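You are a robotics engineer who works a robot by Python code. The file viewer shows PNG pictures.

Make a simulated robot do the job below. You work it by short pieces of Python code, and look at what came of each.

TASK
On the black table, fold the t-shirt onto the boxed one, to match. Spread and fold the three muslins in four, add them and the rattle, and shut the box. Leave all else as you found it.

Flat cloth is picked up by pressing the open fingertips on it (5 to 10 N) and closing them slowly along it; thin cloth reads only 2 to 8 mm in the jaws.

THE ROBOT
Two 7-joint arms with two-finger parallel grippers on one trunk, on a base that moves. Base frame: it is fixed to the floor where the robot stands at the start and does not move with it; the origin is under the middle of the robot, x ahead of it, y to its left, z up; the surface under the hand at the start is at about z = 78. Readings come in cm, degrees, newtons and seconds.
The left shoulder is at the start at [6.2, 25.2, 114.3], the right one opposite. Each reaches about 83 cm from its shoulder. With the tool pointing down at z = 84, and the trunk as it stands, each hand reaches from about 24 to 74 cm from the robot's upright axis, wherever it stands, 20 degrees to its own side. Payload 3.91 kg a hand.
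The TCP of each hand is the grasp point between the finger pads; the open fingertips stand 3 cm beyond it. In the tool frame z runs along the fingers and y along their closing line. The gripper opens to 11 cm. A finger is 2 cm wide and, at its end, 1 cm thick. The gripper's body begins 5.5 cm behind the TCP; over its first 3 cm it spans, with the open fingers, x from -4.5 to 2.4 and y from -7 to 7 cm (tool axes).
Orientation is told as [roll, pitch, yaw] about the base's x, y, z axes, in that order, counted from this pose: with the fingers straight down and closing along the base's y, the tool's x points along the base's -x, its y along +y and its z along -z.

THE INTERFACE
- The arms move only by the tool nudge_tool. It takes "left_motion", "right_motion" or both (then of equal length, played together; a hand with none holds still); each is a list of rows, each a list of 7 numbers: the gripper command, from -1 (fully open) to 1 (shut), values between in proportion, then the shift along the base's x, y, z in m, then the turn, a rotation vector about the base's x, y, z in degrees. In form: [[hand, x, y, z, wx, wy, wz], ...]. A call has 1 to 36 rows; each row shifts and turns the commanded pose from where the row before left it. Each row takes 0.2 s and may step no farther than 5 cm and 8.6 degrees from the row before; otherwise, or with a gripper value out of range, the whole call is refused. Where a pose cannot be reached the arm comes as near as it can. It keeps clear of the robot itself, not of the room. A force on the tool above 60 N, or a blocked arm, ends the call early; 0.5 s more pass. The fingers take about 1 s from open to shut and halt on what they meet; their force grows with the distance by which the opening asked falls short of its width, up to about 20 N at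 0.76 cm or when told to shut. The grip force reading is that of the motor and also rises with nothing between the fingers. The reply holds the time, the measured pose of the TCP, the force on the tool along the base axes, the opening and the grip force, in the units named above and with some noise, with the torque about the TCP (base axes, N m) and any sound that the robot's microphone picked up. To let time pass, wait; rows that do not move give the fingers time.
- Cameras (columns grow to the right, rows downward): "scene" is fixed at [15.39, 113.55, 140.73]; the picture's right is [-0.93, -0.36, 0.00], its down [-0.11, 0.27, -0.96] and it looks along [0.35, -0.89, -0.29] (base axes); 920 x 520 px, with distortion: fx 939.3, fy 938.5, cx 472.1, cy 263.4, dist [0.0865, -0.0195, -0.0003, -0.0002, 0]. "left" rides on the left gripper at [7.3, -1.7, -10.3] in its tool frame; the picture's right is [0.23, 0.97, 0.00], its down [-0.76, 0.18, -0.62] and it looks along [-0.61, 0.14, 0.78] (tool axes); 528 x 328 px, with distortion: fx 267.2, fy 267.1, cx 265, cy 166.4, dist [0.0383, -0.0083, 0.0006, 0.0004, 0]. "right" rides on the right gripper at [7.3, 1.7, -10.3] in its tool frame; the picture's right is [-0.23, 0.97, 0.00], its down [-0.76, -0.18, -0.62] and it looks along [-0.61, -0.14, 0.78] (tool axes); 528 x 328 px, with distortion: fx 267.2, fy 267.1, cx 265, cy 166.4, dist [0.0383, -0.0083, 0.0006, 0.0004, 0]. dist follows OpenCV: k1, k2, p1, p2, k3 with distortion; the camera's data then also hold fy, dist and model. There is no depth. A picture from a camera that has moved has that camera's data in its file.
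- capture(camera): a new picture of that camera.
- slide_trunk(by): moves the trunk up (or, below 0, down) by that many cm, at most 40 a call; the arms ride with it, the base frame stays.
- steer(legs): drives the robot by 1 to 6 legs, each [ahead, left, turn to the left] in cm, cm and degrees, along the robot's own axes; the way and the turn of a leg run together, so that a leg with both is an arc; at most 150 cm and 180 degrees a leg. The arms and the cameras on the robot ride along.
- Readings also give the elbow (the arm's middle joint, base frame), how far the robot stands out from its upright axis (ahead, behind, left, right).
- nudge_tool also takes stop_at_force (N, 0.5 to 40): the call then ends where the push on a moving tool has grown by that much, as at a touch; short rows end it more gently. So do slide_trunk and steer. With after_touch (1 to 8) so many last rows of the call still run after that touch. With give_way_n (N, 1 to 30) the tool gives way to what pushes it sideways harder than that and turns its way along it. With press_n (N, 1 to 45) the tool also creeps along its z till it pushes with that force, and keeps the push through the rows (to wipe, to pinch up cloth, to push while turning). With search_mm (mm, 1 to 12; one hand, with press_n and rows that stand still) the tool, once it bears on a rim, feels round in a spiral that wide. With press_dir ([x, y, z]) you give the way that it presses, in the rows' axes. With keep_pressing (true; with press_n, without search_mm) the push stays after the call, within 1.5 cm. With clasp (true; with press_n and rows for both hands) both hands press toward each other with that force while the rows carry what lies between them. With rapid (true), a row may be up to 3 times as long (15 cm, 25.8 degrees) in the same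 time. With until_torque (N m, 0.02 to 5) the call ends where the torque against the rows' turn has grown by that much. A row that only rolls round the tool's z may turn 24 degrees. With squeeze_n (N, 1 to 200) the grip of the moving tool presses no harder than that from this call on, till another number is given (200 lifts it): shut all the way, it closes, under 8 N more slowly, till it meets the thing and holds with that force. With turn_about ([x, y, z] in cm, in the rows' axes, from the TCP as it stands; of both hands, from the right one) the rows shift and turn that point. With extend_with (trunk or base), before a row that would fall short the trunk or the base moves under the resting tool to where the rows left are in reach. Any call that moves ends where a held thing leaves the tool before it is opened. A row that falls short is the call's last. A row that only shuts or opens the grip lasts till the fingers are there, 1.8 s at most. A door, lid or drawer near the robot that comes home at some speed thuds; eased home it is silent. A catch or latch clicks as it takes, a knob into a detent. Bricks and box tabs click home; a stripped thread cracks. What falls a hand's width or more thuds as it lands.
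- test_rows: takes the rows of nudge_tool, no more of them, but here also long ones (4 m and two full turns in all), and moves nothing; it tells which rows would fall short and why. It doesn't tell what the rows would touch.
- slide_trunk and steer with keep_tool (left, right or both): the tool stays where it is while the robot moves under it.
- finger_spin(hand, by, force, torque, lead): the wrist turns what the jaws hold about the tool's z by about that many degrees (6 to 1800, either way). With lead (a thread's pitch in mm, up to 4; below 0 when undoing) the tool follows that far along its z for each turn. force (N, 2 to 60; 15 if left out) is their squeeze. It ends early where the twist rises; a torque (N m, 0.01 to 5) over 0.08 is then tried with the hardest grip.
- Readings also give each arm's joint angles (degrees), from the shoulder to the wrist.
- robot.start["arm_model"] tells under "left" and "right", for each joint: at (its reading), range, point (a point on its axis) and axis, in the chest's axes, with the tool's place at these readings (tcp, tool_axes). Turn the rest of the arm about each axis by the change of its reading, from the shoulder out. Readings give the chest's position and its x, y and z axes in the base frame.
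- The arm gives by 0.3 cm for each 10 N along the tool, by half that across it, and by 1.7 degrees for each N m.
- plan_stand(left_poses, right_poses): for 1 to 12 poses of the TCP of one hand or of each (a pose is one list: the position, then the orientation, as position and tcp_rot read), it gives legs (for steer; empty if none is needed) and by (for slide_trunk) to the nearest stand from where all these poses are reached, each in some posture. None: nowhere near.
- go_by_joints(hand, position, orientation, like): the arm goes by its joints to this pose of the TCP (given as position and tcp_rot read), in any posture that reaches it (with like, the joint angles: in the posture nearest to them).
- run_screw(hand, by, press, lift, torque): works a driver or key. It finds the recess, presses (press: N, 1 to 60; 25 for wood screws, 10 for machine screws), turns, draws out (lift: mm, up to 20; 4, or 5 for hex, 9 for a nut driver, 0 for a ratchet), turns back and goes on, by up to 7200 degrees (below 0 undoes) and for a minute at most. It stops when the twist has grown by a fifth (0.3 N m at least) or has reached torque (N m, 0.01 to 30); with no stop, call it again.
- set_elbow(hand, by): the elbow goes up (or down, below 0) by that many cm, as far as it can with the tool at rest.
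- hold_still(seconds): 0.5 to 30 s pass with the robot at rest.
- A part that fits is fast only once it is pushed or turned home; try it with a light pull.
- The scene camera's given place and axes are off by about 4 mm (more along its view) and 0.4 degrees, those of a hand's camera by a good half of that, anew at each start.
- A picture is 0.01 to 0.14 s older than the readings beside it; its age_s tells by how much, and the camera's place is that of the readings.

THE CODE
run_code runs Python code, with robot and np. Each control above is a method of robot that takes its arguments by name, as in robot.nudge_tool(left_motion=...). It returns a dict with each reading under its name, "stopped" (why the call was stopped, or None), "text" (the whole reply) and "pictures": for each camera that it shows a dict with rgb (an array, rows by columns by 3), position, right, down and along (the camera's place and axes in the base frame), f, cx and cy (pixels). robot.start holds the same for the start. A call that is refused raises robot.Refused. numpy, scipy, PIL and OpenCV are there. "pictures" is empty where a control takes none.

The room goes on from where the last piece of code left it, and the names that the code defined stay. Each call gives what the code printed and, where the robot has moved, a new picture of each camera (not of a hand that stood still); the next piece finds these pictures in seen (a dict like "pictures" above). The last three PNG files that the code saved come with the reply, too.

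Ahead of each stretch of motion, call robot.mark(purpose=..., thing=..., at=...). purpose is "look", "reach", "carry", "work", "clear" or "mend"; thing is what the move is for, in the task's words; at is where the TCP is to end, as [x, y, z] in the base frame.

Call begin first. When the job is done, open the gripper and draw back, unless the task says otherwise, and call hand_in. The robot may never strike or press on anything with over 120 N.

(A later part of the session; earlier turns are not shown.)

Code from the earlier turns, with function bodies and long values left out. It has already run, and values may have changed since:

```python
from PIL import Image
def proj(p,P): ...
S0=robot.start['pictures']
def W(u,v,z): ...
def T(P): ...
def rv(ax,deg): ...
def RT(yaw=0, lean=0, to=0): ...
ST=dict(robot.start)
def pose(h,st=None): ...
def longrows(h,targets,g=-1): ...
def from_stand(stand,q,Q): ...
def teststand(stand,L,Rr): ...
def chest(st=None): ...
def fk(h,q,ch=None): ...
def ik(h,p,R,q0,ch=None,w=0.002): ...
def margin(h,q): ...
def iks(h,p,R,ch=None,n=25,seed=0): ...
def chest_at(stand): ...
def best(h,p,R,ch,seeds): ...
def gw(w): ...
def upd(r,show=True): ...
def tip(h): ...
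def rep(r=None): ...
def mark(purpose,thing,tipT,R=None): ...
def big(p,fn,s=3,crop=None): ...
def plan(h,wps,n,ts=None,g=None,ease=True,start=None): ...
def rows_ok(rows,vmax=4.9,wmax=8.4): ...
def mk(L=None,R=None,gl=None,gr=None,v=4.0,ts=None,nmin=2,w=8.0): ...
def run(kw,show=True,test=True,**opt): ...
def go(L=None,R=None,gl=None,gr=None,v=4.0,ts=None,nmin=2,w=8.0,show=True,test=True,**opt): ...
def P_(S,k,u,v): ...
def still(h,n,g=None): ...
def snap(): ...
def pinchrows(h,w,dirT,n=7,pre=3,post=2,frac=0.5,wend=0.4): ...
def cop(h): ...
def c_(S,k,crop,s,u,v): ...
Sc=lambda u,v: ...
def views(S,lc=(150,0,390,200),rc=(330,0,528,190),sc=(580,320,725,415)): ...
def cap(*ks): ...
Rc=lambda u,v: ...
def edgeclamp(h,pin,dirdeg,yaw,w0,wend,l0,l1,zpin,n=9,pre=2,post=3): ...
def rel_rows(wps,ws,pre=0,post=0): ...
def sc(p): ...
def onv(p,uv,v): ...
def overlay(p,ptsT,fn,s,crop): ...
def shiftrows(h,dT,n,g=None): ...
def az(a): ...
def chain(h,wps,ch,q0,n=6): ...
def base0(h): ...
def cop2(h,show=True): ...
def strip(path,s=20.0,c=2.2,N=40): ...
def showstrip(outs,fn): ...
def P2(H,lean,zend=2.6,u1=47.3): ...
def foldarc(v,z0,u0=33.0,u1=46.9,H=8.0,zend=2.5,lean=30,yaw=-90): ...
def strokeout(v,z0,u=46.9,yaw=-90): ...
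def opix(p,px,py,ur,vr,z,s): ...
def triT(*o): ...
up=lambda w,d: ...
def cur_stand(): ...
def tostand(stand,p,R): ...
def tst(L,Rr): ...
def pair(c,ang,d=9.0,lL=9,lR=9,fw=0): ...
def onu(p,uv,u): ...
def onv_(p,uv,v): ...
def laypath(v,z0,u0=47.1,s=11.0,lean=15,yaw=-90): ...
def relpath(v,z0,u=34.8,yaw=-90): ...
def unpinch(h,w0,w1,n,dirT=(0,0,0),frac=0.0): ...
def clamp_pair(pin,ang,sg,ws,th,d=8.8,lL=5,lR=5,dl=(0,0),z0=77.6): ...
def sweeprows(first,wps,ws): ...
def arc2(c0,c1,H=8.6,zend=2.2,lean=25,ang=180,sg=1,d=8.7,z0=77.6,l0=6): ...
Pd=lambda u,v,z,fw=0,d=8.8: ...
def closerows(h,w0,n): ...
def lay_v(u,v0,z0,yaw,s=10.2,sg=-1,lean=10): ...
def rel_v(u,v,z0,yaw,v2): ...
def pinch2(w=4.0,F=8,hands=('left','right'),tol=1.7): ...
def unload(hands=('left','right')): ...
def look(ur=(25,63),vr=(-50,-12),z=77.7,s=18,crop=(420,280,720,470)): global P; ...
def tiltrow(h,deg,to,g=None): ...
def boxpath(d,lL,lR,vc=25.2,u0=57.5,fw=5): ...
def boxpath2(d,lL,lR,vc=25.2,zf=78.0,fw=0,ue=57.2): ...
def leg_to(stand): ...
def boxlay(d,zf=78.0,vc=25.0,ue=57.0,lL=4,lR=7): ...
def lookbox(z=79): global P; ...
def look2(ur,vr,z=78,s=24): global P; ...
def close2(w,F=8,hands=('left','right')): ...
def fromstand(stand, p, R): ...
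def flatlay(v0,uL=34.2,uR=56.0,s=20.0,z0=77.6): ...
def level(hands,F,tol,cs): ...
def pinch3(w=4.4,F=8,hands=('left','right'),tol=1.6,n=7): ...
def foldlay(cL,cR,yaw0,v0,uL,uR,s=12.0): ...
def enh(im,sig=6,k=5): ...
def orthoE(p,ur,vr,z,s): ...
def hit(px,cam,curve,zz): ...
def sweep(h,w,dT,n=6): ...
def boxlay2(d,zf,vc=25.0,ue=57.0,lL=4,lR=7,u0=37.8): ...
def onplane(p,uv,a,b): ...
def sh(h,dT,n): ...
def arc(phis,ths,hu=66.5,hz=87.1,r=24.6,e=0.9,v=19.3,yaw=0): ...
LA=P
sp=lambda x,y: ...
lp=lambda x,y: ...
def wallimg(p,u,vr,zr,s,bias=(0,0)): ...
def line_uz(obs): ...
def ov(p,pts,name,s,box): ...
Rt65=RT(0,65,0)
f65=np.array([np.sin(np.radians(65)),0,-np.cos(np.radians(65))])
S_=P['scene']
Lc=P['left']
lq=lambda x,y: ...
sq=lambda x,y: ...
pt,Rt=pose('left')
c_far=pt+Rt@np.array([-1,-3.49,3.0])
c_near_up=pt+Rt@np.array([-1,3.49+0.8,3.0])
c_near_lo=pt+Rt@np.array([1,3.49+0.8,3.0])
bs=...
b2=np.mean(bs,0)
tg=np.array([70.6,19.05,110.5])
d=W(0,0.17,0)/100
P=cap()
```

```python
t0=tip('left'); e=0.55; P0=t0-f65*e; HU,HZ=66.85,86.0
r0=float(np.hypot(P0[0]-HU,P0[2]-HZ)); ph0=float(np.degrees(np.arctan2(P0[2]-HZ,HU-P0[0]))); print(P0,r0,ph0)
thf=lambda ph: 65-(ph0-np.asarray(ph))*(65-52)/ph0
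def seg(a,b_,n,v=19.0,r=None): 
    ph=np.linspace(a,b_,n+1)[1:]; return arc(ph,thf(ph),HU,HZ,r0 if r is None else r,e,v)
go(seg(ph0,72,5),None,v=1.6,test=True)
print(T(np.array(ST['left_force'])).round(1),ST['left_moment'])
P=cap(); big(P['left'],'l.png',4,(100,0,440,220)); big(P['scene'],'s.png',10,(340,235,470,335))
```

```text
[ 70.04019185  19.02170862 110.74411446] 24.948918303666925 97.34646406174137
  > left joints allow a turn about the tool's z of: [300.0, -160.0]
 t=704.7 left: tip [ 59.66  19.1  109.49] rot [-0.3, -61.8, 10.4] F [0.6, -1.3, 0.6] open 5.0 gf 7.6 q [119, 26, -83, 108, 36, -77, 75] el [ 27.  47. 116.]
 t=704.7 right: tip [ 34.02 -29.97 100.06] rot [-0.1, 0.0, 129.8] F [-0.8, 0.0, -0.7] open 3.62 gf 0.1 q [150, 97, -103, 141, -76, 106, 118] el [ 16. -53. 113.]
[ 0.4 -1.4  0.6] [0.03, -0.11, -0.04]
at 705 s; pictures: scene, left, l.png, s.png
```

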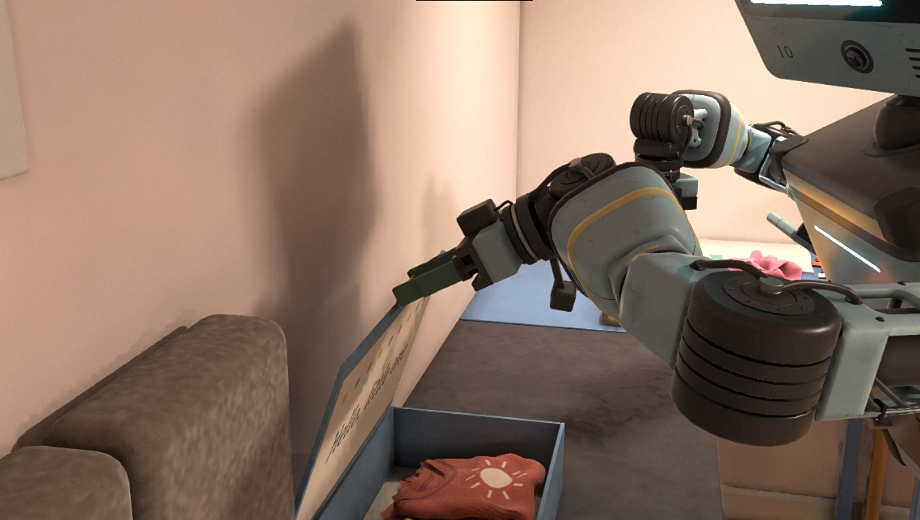

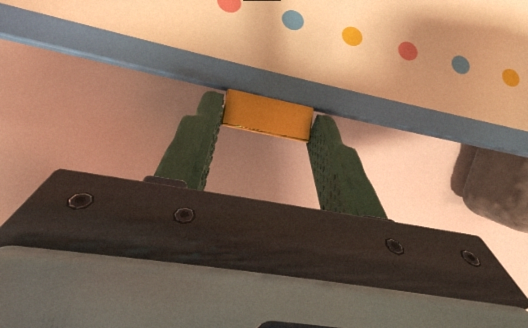

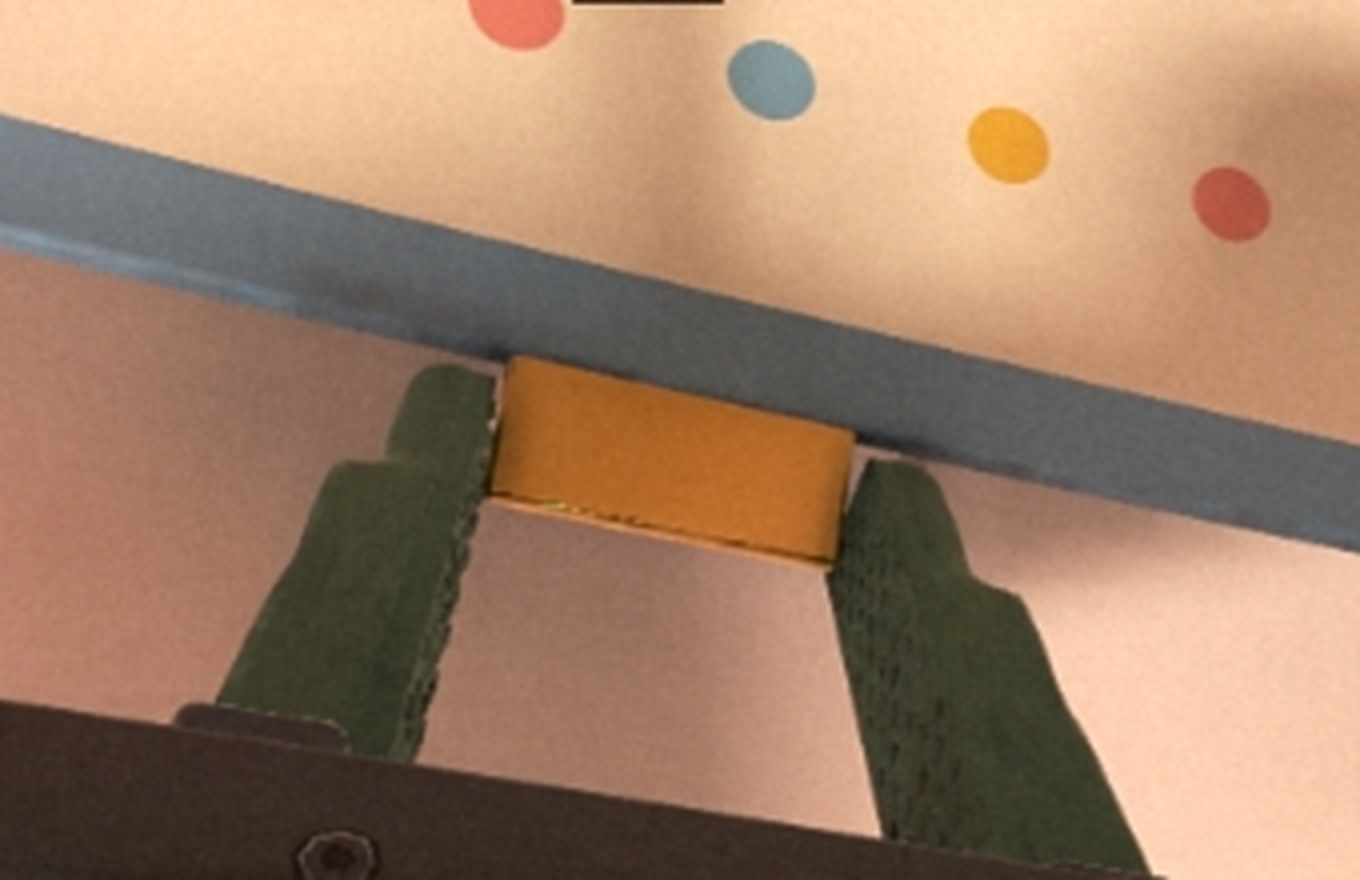

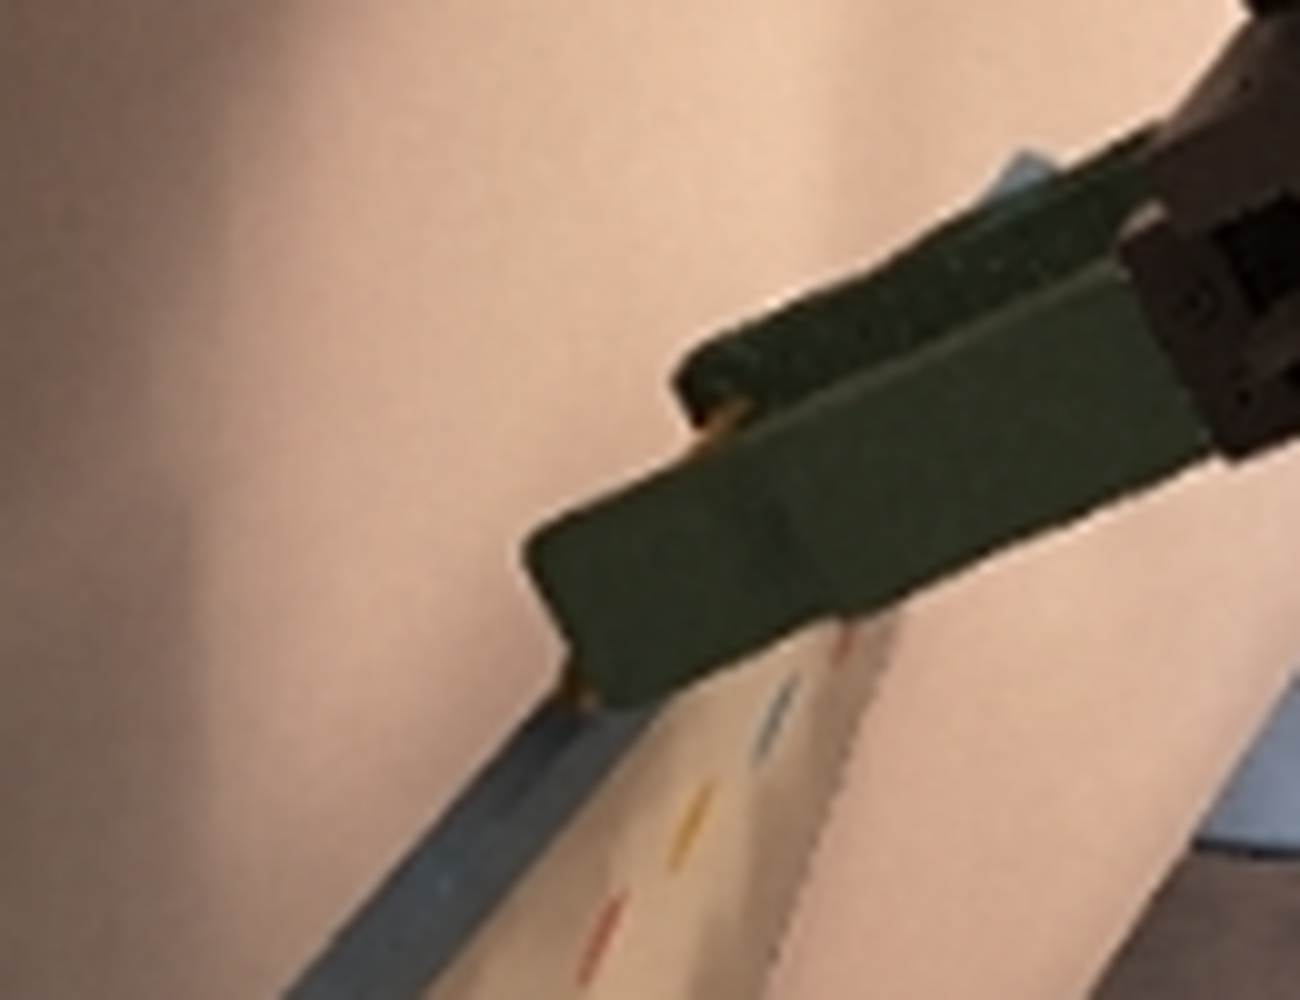

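```python
wp=[]
for ph,dr in[(67,0.2),(62,0.38),(57,0.5),(51,0.5),(45,0.5),(40,0.5)]:
    wp+=arc([ph],[thf(ph)],HU,HZ,r0-dr,e,18.97)
go(wp,None,v=1.7)
print(T(np.array(ST['left_force'])).round(1),ST['left_moment'])
P=cap(); big(P['left'],'l.png',4,(100,0,440,220)); big(P['scene'],'s.png',8,(430,300,590,420))
```

```text
> left joints allow a turn about the tool's z of: [310.0, -160.0]
 t=707.4 left: tip [ 48.46  19.13 101.5 ] rot [0.0, -57.6, 10.1] F [-2.9, 1.4, 1.9] open 5.0 gf 7.5 q [113, 31, -88, 131, 30, -89, 87] el [ 26.  50. 112.]
 t=707.4 right: tip [ 33.99 -29.93 100.09] rot [-0.1, 0.1, 129.8] F [-0.8, -0.1, -0.7] open 3.62 gf 0.1 q [150, 97, -103, 141, -76, 106, 118] el [ 16. -53. 113.]
[-2.6  1.9  1.9] [-0.11, -0.15, 0.11]
at 707 s; pictures: scene, left, l.png, s.png
```

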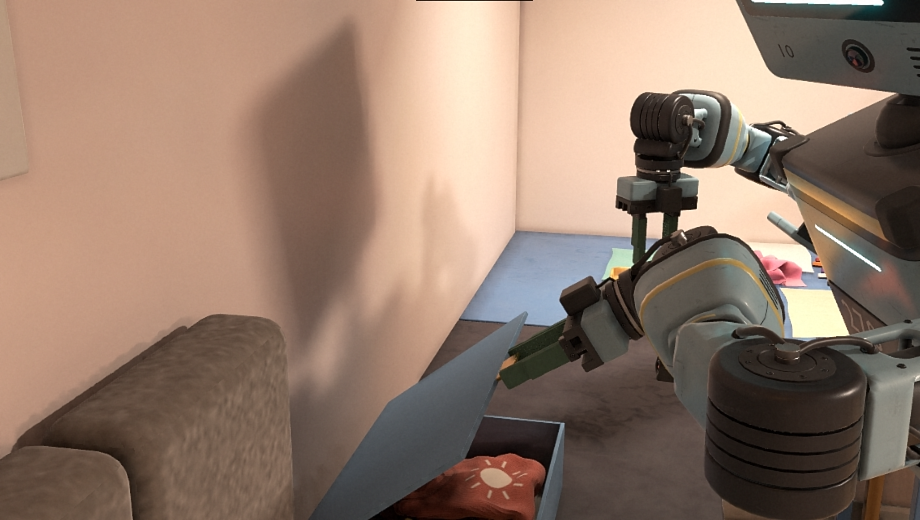

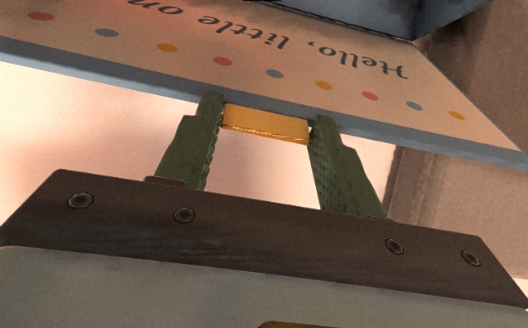

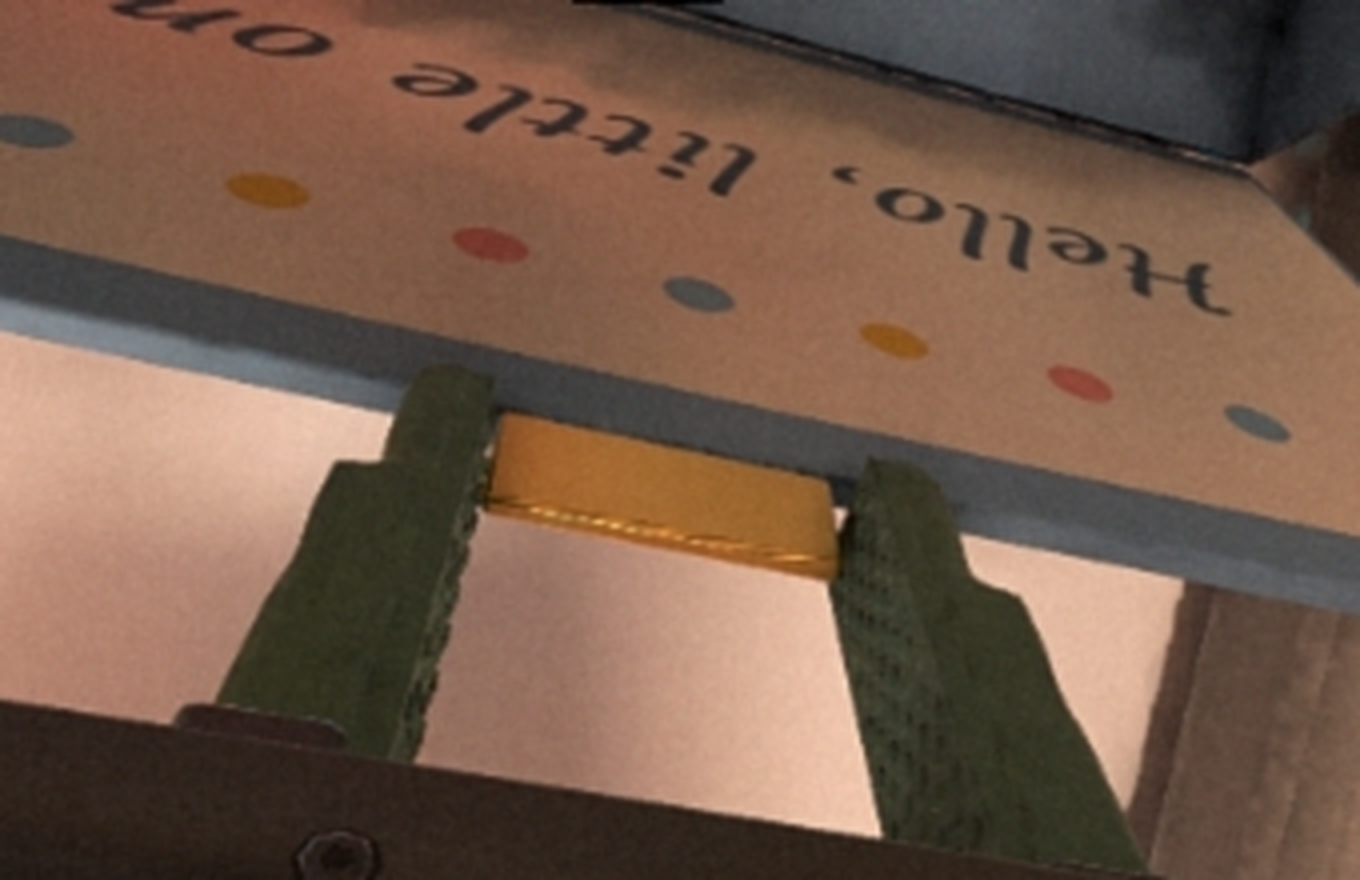

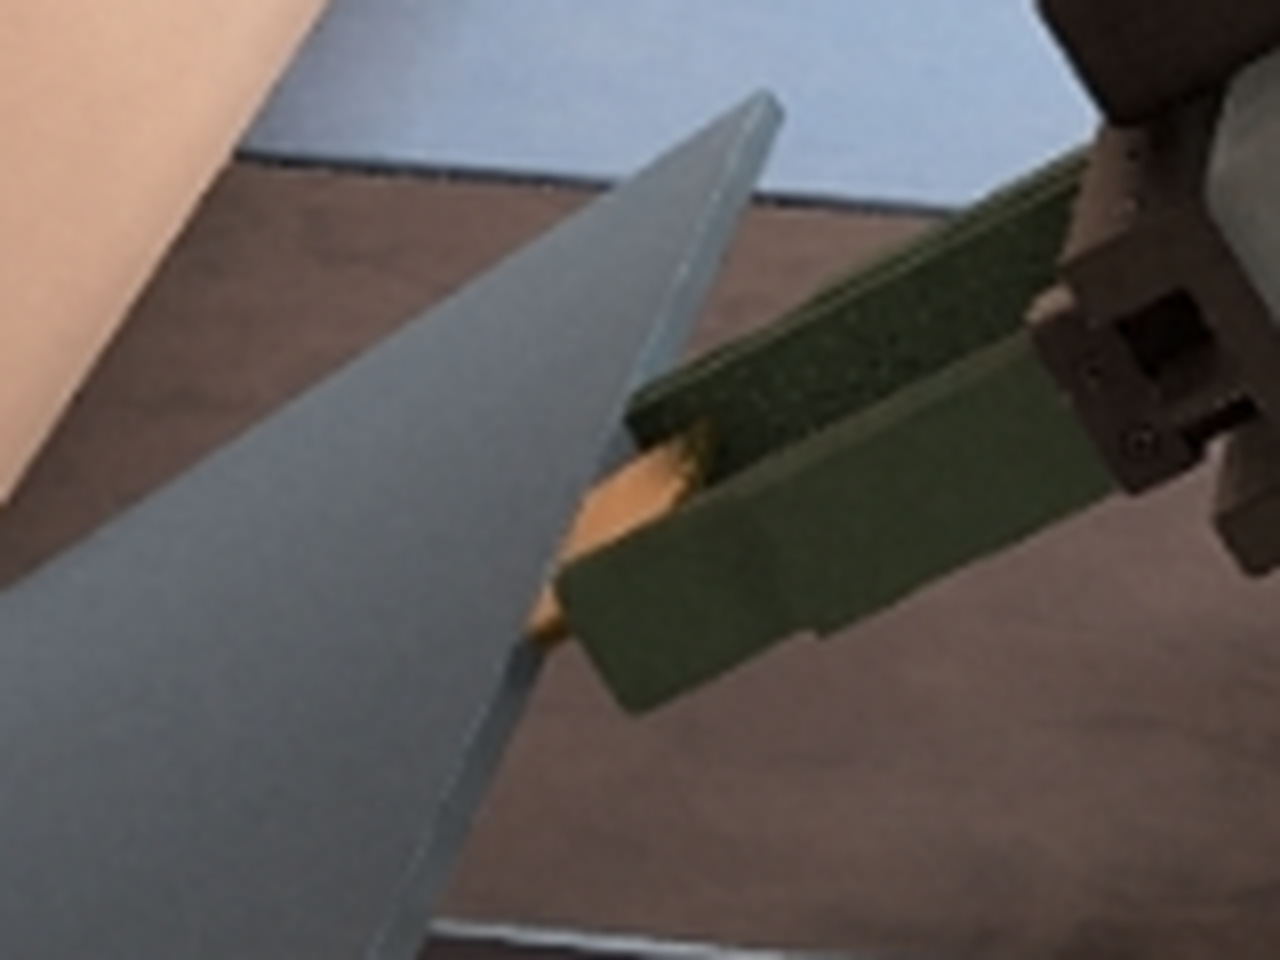

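```python
wp=[]
for ph in(35,30,25,20,15,10,6,4):
    rel=np.radians(ph-(90-thf(ph))); dr=0.42-(0.07-0.55*np.sin(rel))
    wp+=arc([ph],[thf(ph)],HU,HZ,r0-dr,e,19.08)
go(wp,None,v=1.7)
print(T(np.array(ST['left_force'])).round(1),ST['left_moment'],ST.get('sound'))
P=cap(); big(P['left'],'l.png',3); big(P['scene'],'s.png',5,(370,340,650,520))
```

```text
> left joints allow a turn about the tool's z of: [320.0, -160.0]
 t=710.2 left: tip [42.66 19.04 87.24] rot [0.2, -52.5, 9.9] F [3.9, 1.4, -1.3] open 5.02 gf 7.6 q [99, 32, -102, 134, 12, -89, 95] el [ 24.  50. 104.]
 t=710.2 right: tip [ 34.08 -29.95 100.05] rot [-0.1, 0.0, 129.8] F [-0.8, -0.1, -0.8] open 3.62 gf 0.2 q [150, 97, -103, 141, -76, 106, 118] el [ 16. -53. 113.]
[ 4.1  0.7 -1.3] [-0.1, -0.14, -0.09] None
at 710 s; pictures: scene, left, l.png, s.png
```

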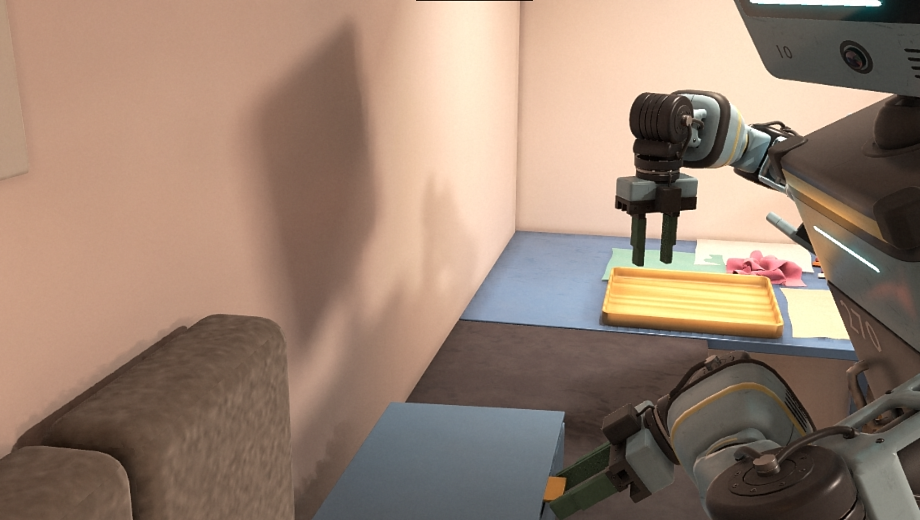

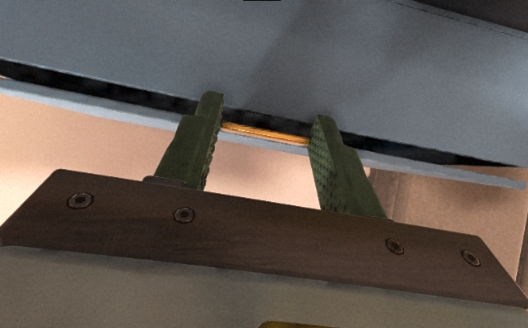

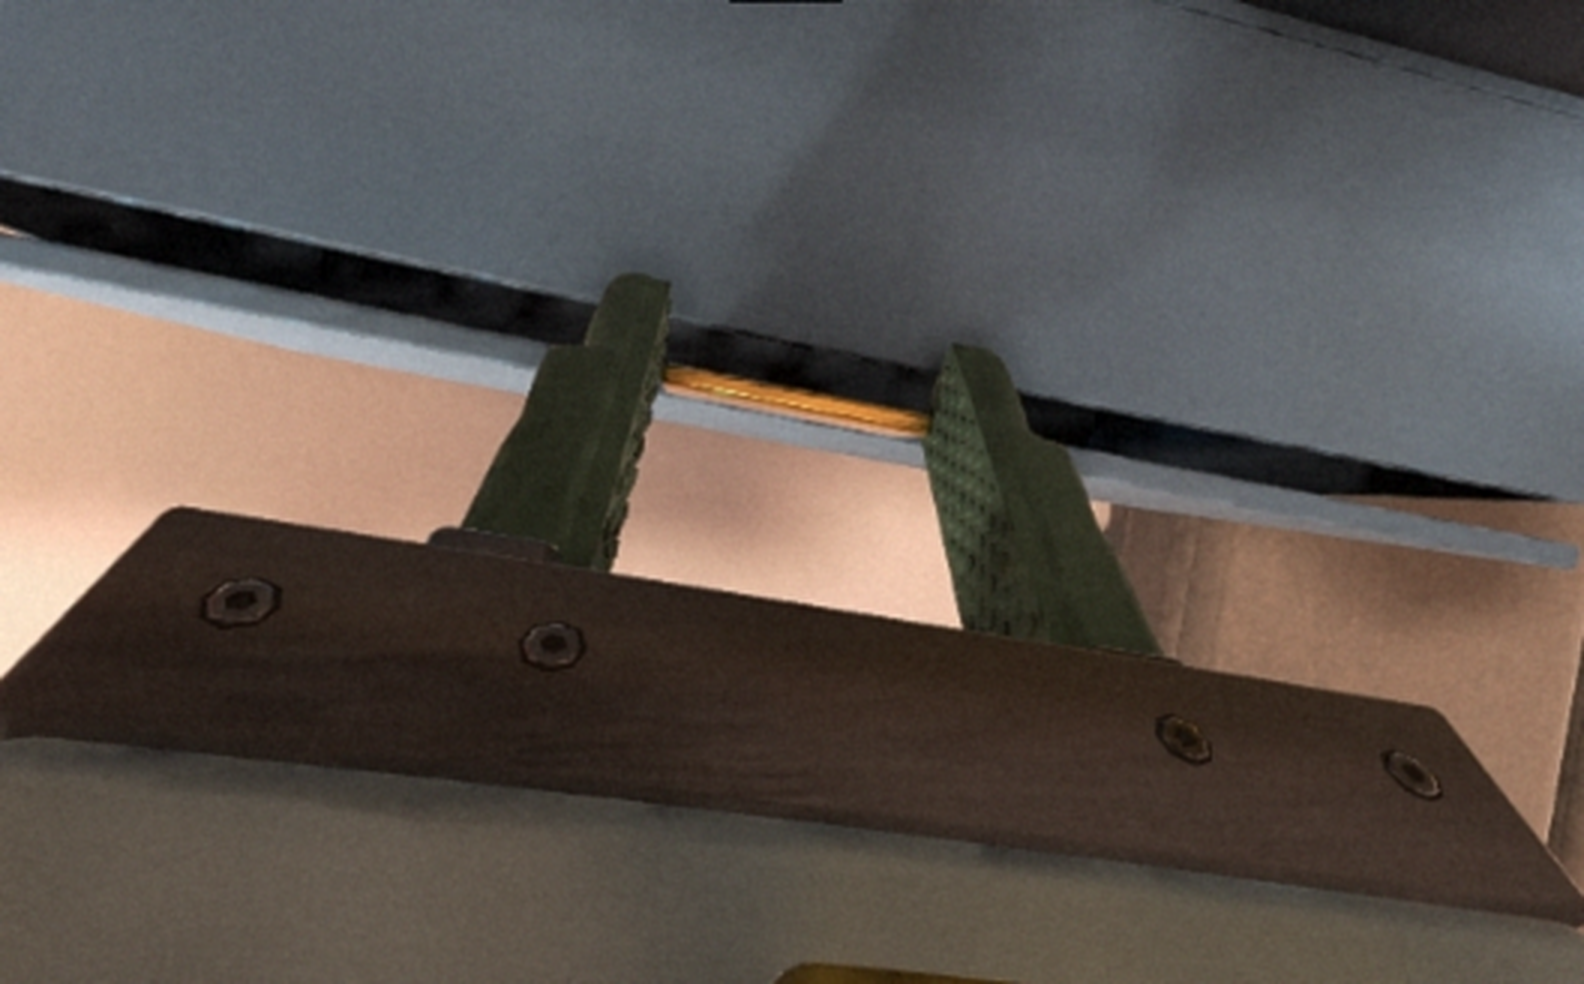

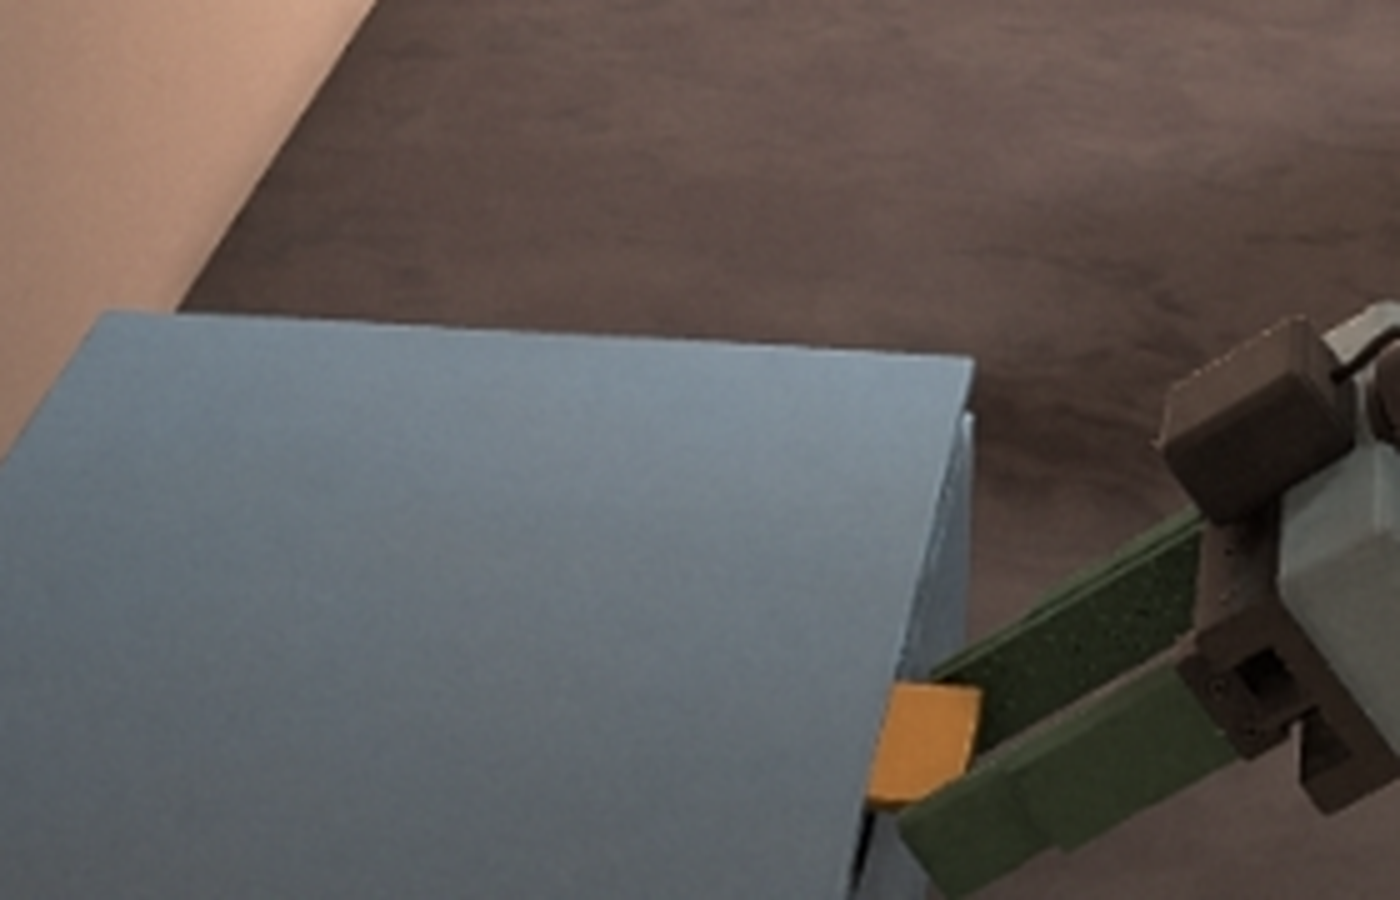

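```python
d=W(0.035,0,0)/100
rows=[[1.,float(d[0]),float(d[1]),-0.002,0,0,0] for _ in range(4)]
run({'left_motion':rows},test=False,show=False); print(T(np.array(ST['left_force'])).round(1),tip('left'))
r=run({'left_motion':[[1.,0,0,-0.0015,0,0,0] for _ in range(9)]},test=False,stop_at_force=3)
print(r['text'][-700:])
P=cap(); big(P['left'],'l.png',3); big(P['scene'],'s.png',5,(370,340,650,520))
```

```text
[-0.5  0.7 -1.7] [42.62289859 19.03570118 86.4395673 ]
STOPPED: stopped in row 5 (left hand): the force on the tool changed by as much as was asked; the commanded pose now lies on the row's line, as far along as the tool got
  > left joints allow a turn about the tool's z of: [320.0, -160.0]
  > stopped in row 5 (left hand): the force on the tool changed by as much as was asked; the commanded pose now lies on the row's line, as far along as the tool got
 t=712.9 left: tip [42.62 19.02 86.23] rot [0.2, -52.3, 9.8] F [-0.6, 0.3, 0.0] open 5.0 gf 7.8 q [97, 32, -103, 133, 10, -88, 95] el [ 24.  50. 104.]
 t=712.9 right: tip [ 34.01 -29.95 100.06] rot [-0.1, 0.0, 129.8] F [-0.8, 0.0, -0.9] open 3.62 gf 0.0 q [150, 97, -103, 141, -76, 106, 118] el [ 16. -53. 113.]
0.0, 129.8]
right_force: [-0.8, 0.0, -0.9]
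right_moment: [0.0, -0.1, 0.0]
right_opening: 3.62
right_gripper_force: 0.0
right_joint angles: [150.1, 97.4, -102.8, 140.7, -76.3, 106.2, 117.8]
right_elbow: [24.8, -49.59, 112.81]
left joints allow a turn about the tool's z of: [320.0, -160.0]
trunk travel left (down, up): [-40.4, 11.0]
robot x, y, heading: [-2.17, 2.81, 22.0]
stands out: [48.0, 29.0, 47.0, 66.0]
chest position: [2.07, 4.39, 115.01]
chest axes: [[0.8315, 0.3337, -0.4441], [-0.3725, 0.928, -0.0001], [0.4121, 0.1655, 0.896]]
stopped in row 5 (left hand): the force on the tool changed by as much as was asked; the commanded pose now lies on the row's line, as far along as the tool got
at 713 s; pictures: scene, left, l.png, s.png
```

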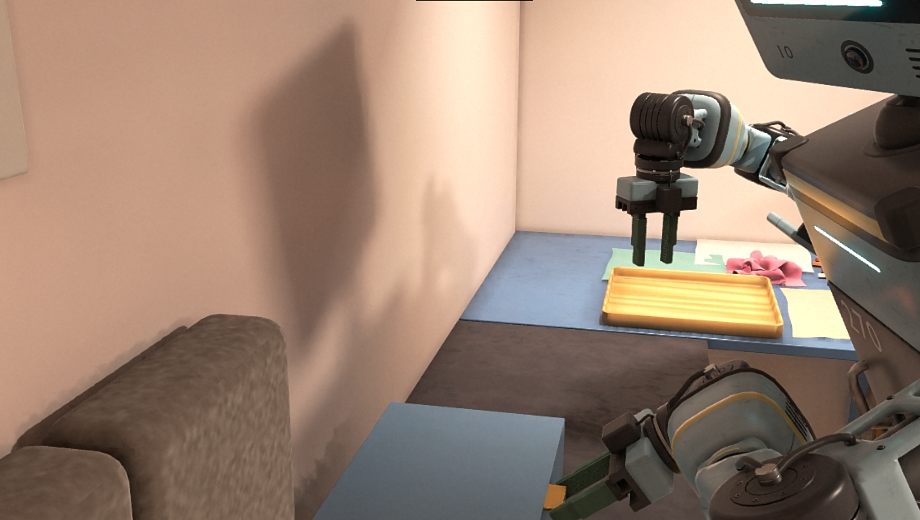

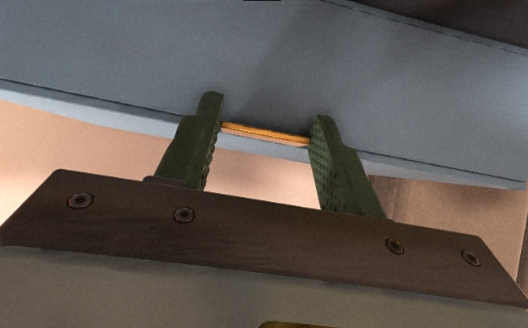

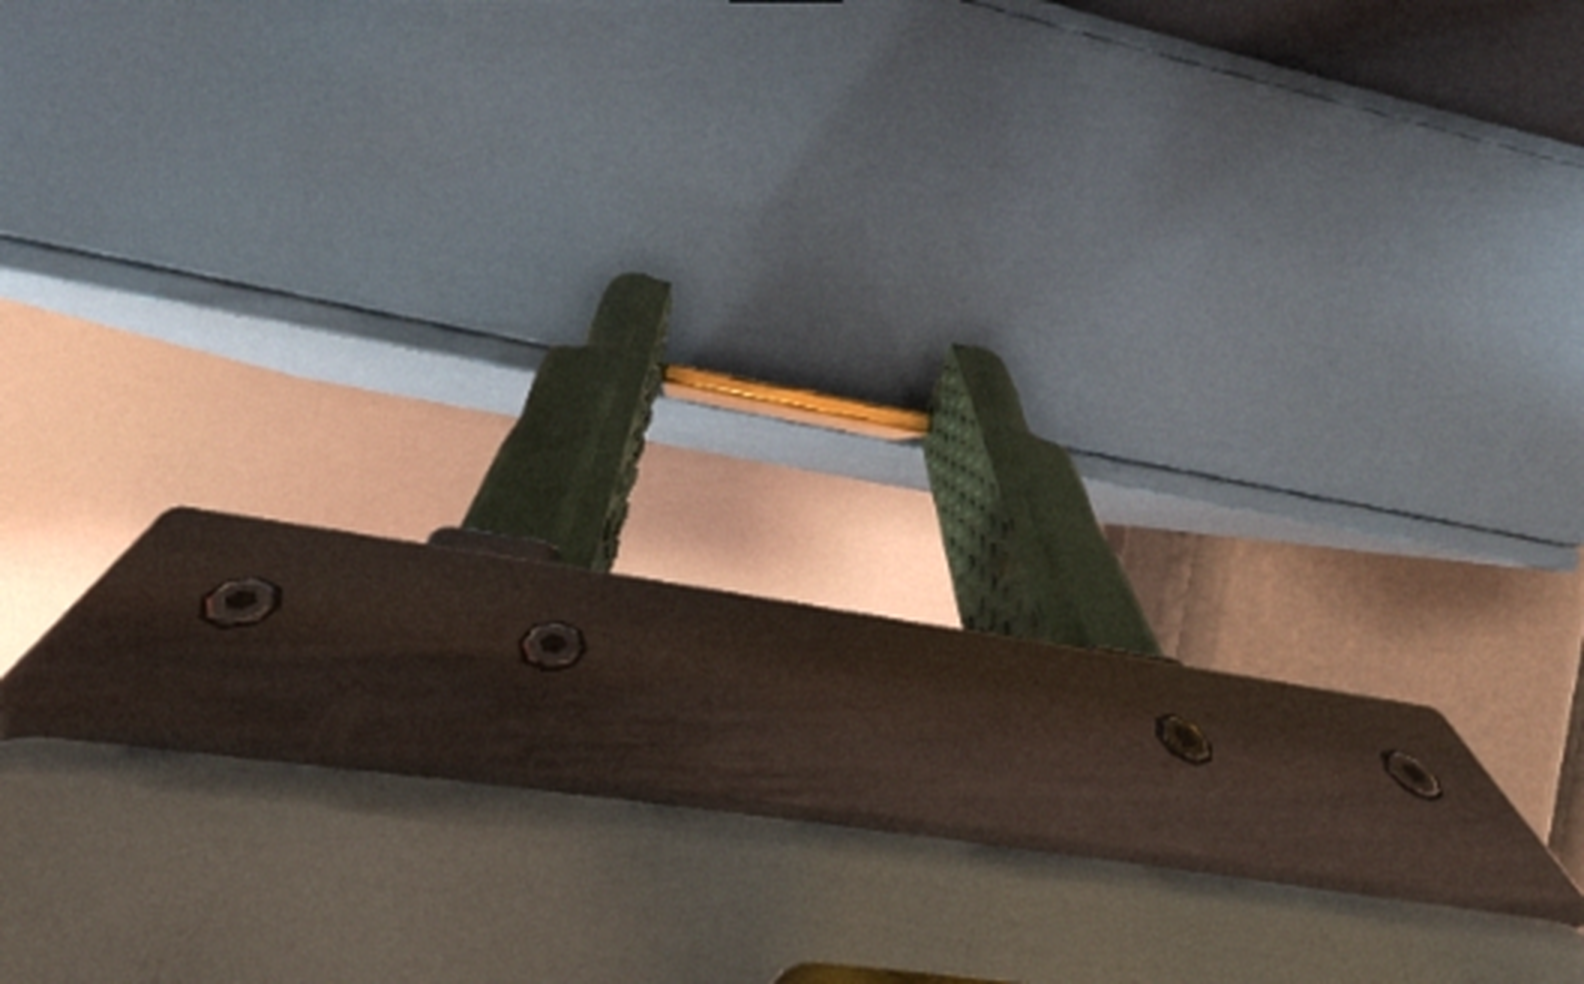

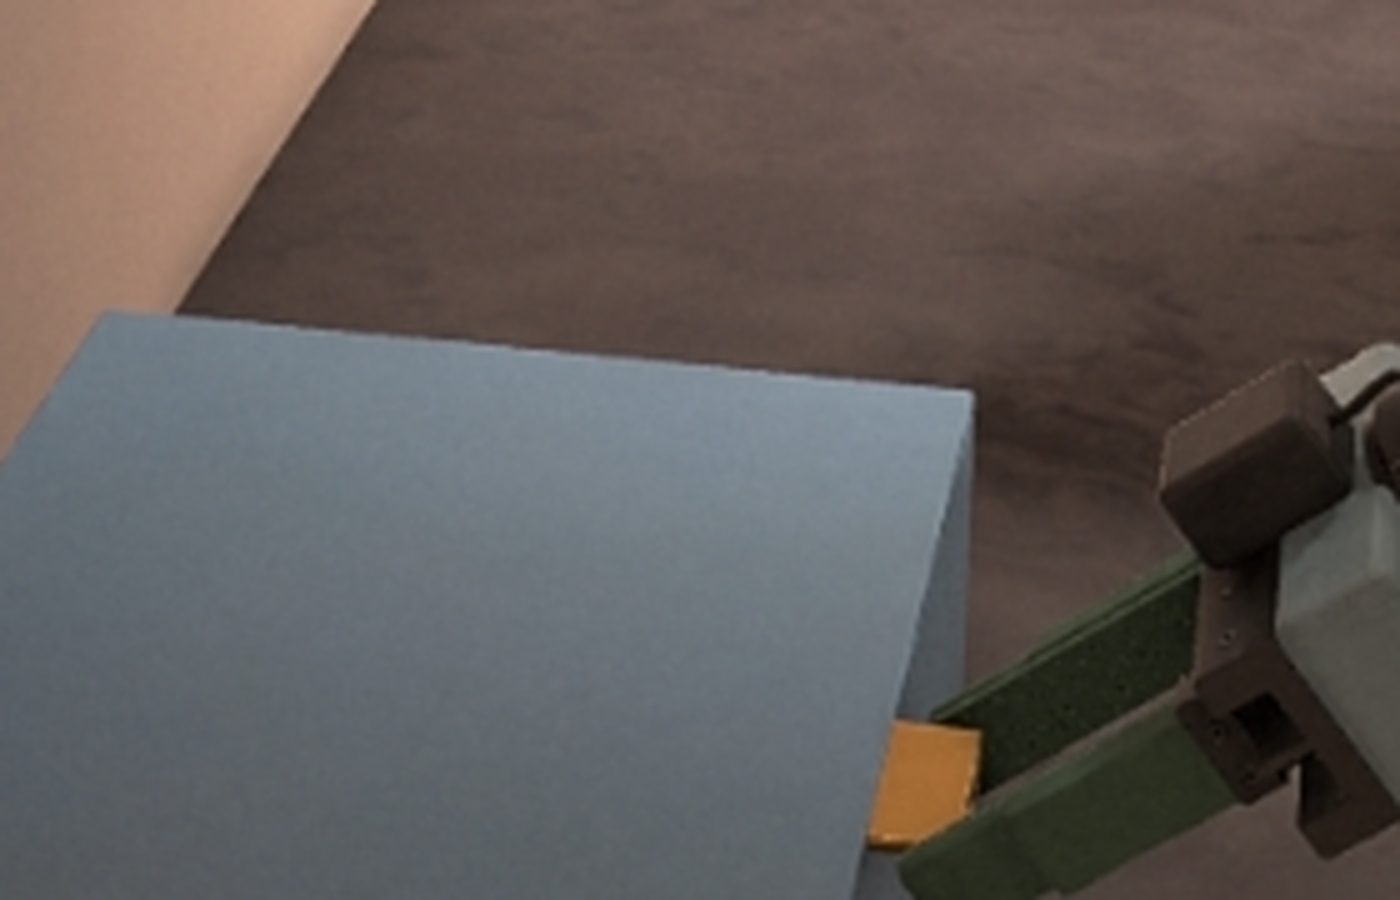

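```python
p0=tip('left'); R0_=pose('left')[1]; zt=T(R0_[:,2])
mark('clear','box lid',(33,24,101),RT(0,28,0))
pr,Rr0=tip('right'),pose('right')[1]
go([(tuple(p0),R0_),(tuple(p0-zt*3.5),R0_),((33,24,101),RT(0,28,0))],[(tuple(pr),Rr0)]*3,gl=[(0,5.2),(0.25,7.5),(1,11)],gr=[(0,3.6),(1,11)],ts=[.25,.45,1],nmin=10,squeeze_n=200)
P=cap(); big(P['left'],'l.png',3); big(P['scene'],'s.png',4,(300,300,680,520))
Image.fromarray(np.hstack([S0['scene']['rgb'][200:520,430:920],P['scene']['rgb'][200:520,430:920]])).resize((1568,512),Image.LANCZOS).save('cmp.png')
```

```text
NOT RUN: left hand would fall short: row 7, 8, 9, 10 (row 7: joint 4 at its end (1 is at the shoulder); short by 1.1 cm and 2.0 degrees; the last pose is in reach with the trunk moved by -5.0 cm; with extend_with the robot looks for a place from which the rows are in reach)
Traceback (most recent call last):
  File "code264", line 4, in <module>
    go([(tuple(p0),R0_),(tuple(p0-zt*3.5),R0_),((33,24,101),RT(0,28,0))],[(tuple(pr),Rr0)]*3,gl=[(0,5.2),(0.25,7.5),(1,11)],gr=[(0,3.6),(1,11)],ts=[.25,.45,1],nmin=10,squeeze_n=200)
    ~~^^^^^^^^^^^^^^^^^^^^^^^^^^^^^^^^^^^^^^^^^^^^^^^^^^^^^^^^^^^^^^^^^^^^^^^^^^^^^^^^^^^^^^^^^^^^^^^^^^^^^^^^^^^^^^^^^^^^^^^^^^^^^^^^^^^^^^^^^^^^^^^^^^^^^^^^^^^^^^^^^^^^^^^^^^^^^^^
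  File "code11", line 44, in go
    return run(mk(L,R,gl,gr,v,ts,nmin,w),show,test,**opt)
  File "code11", line 38, in run
    print('NOT RUN:',t['text']); raise RuntimeError('short')
                                 ^^^^^^^^^^^^^^^^^^^^^^^^^^^
RuntimeError: short
at 713 s; pictures: scene
```

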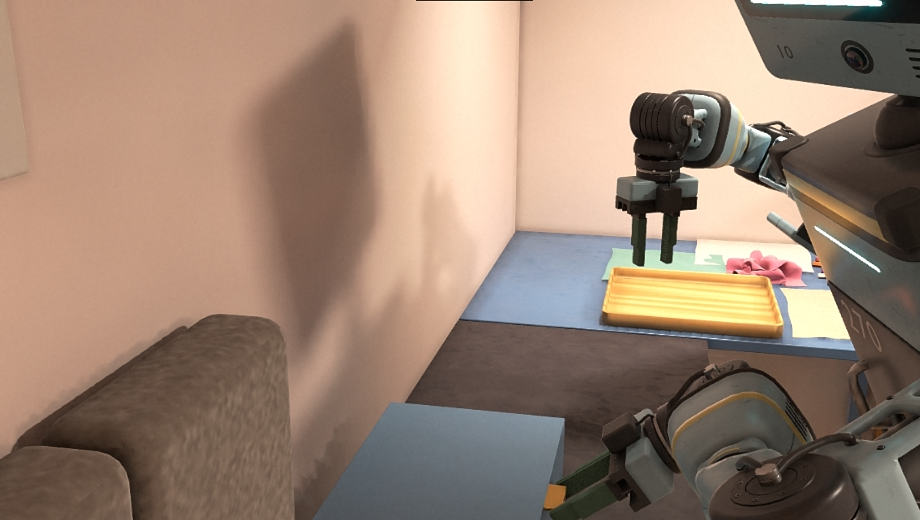

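```python
Lw=[(tuple(p0),R0_),(tuple(p0-zt*2.5+[0,0,0.6]),RT(0,49,0)),((35,24,101),RT(0,14,0))]
print(tst(Lw,None))
mark('clear','box lid',(35,24,101),RT(0,14,0))
go(Lw,[(tuple(pr),Rr0)]*3,gl=[(0,5.2),(0.25,7.5),(1,11)],gr=[(0,3.6),(1,11)],ts=[.25,.42,1],nmin=10,squeeze_n=200)
P=cap(); big(P['left'],'l.png',3); big(P['scene'],'s.png',4,(300,300,680,520))
Image.fromarray(np.hstack([S0['scene']['rgb'][200:520,430:920],P['scene']['rgb'][200:520,430:920]])).resize((1568,512),Image.LANCZOS).save('cmp.png')
```

```text
every row is in reach
  > left joints allow a turn about the tool's z of: [250.0, -90.0]
  > right joints allow a turn about the tool's z of: [50.0, -290.0]
 t=715.8 left: tip [ 35.02  23.94 101.01] rot [-0.2, -14.0, 9.9] F [-0.1, -0.1, -0.3] open 11.0 gf 0.1 q [116, 39, -72, 132, 88, -101, 79] el [ 23.  53. 115.]
 t=715.8 right: tip [ 34.03 -29.95 100.06] rot [-0.1, 0.0, 129.7] F [-0.7, 0.0, -0.8] open 11.0 gf 0.1 q [150, 97, -103, 141, -76, 106, 118] el [ 16. -53. 113.]
at 716 s; pictures: scene, right, left, l.png, s.png, cmp.png
```

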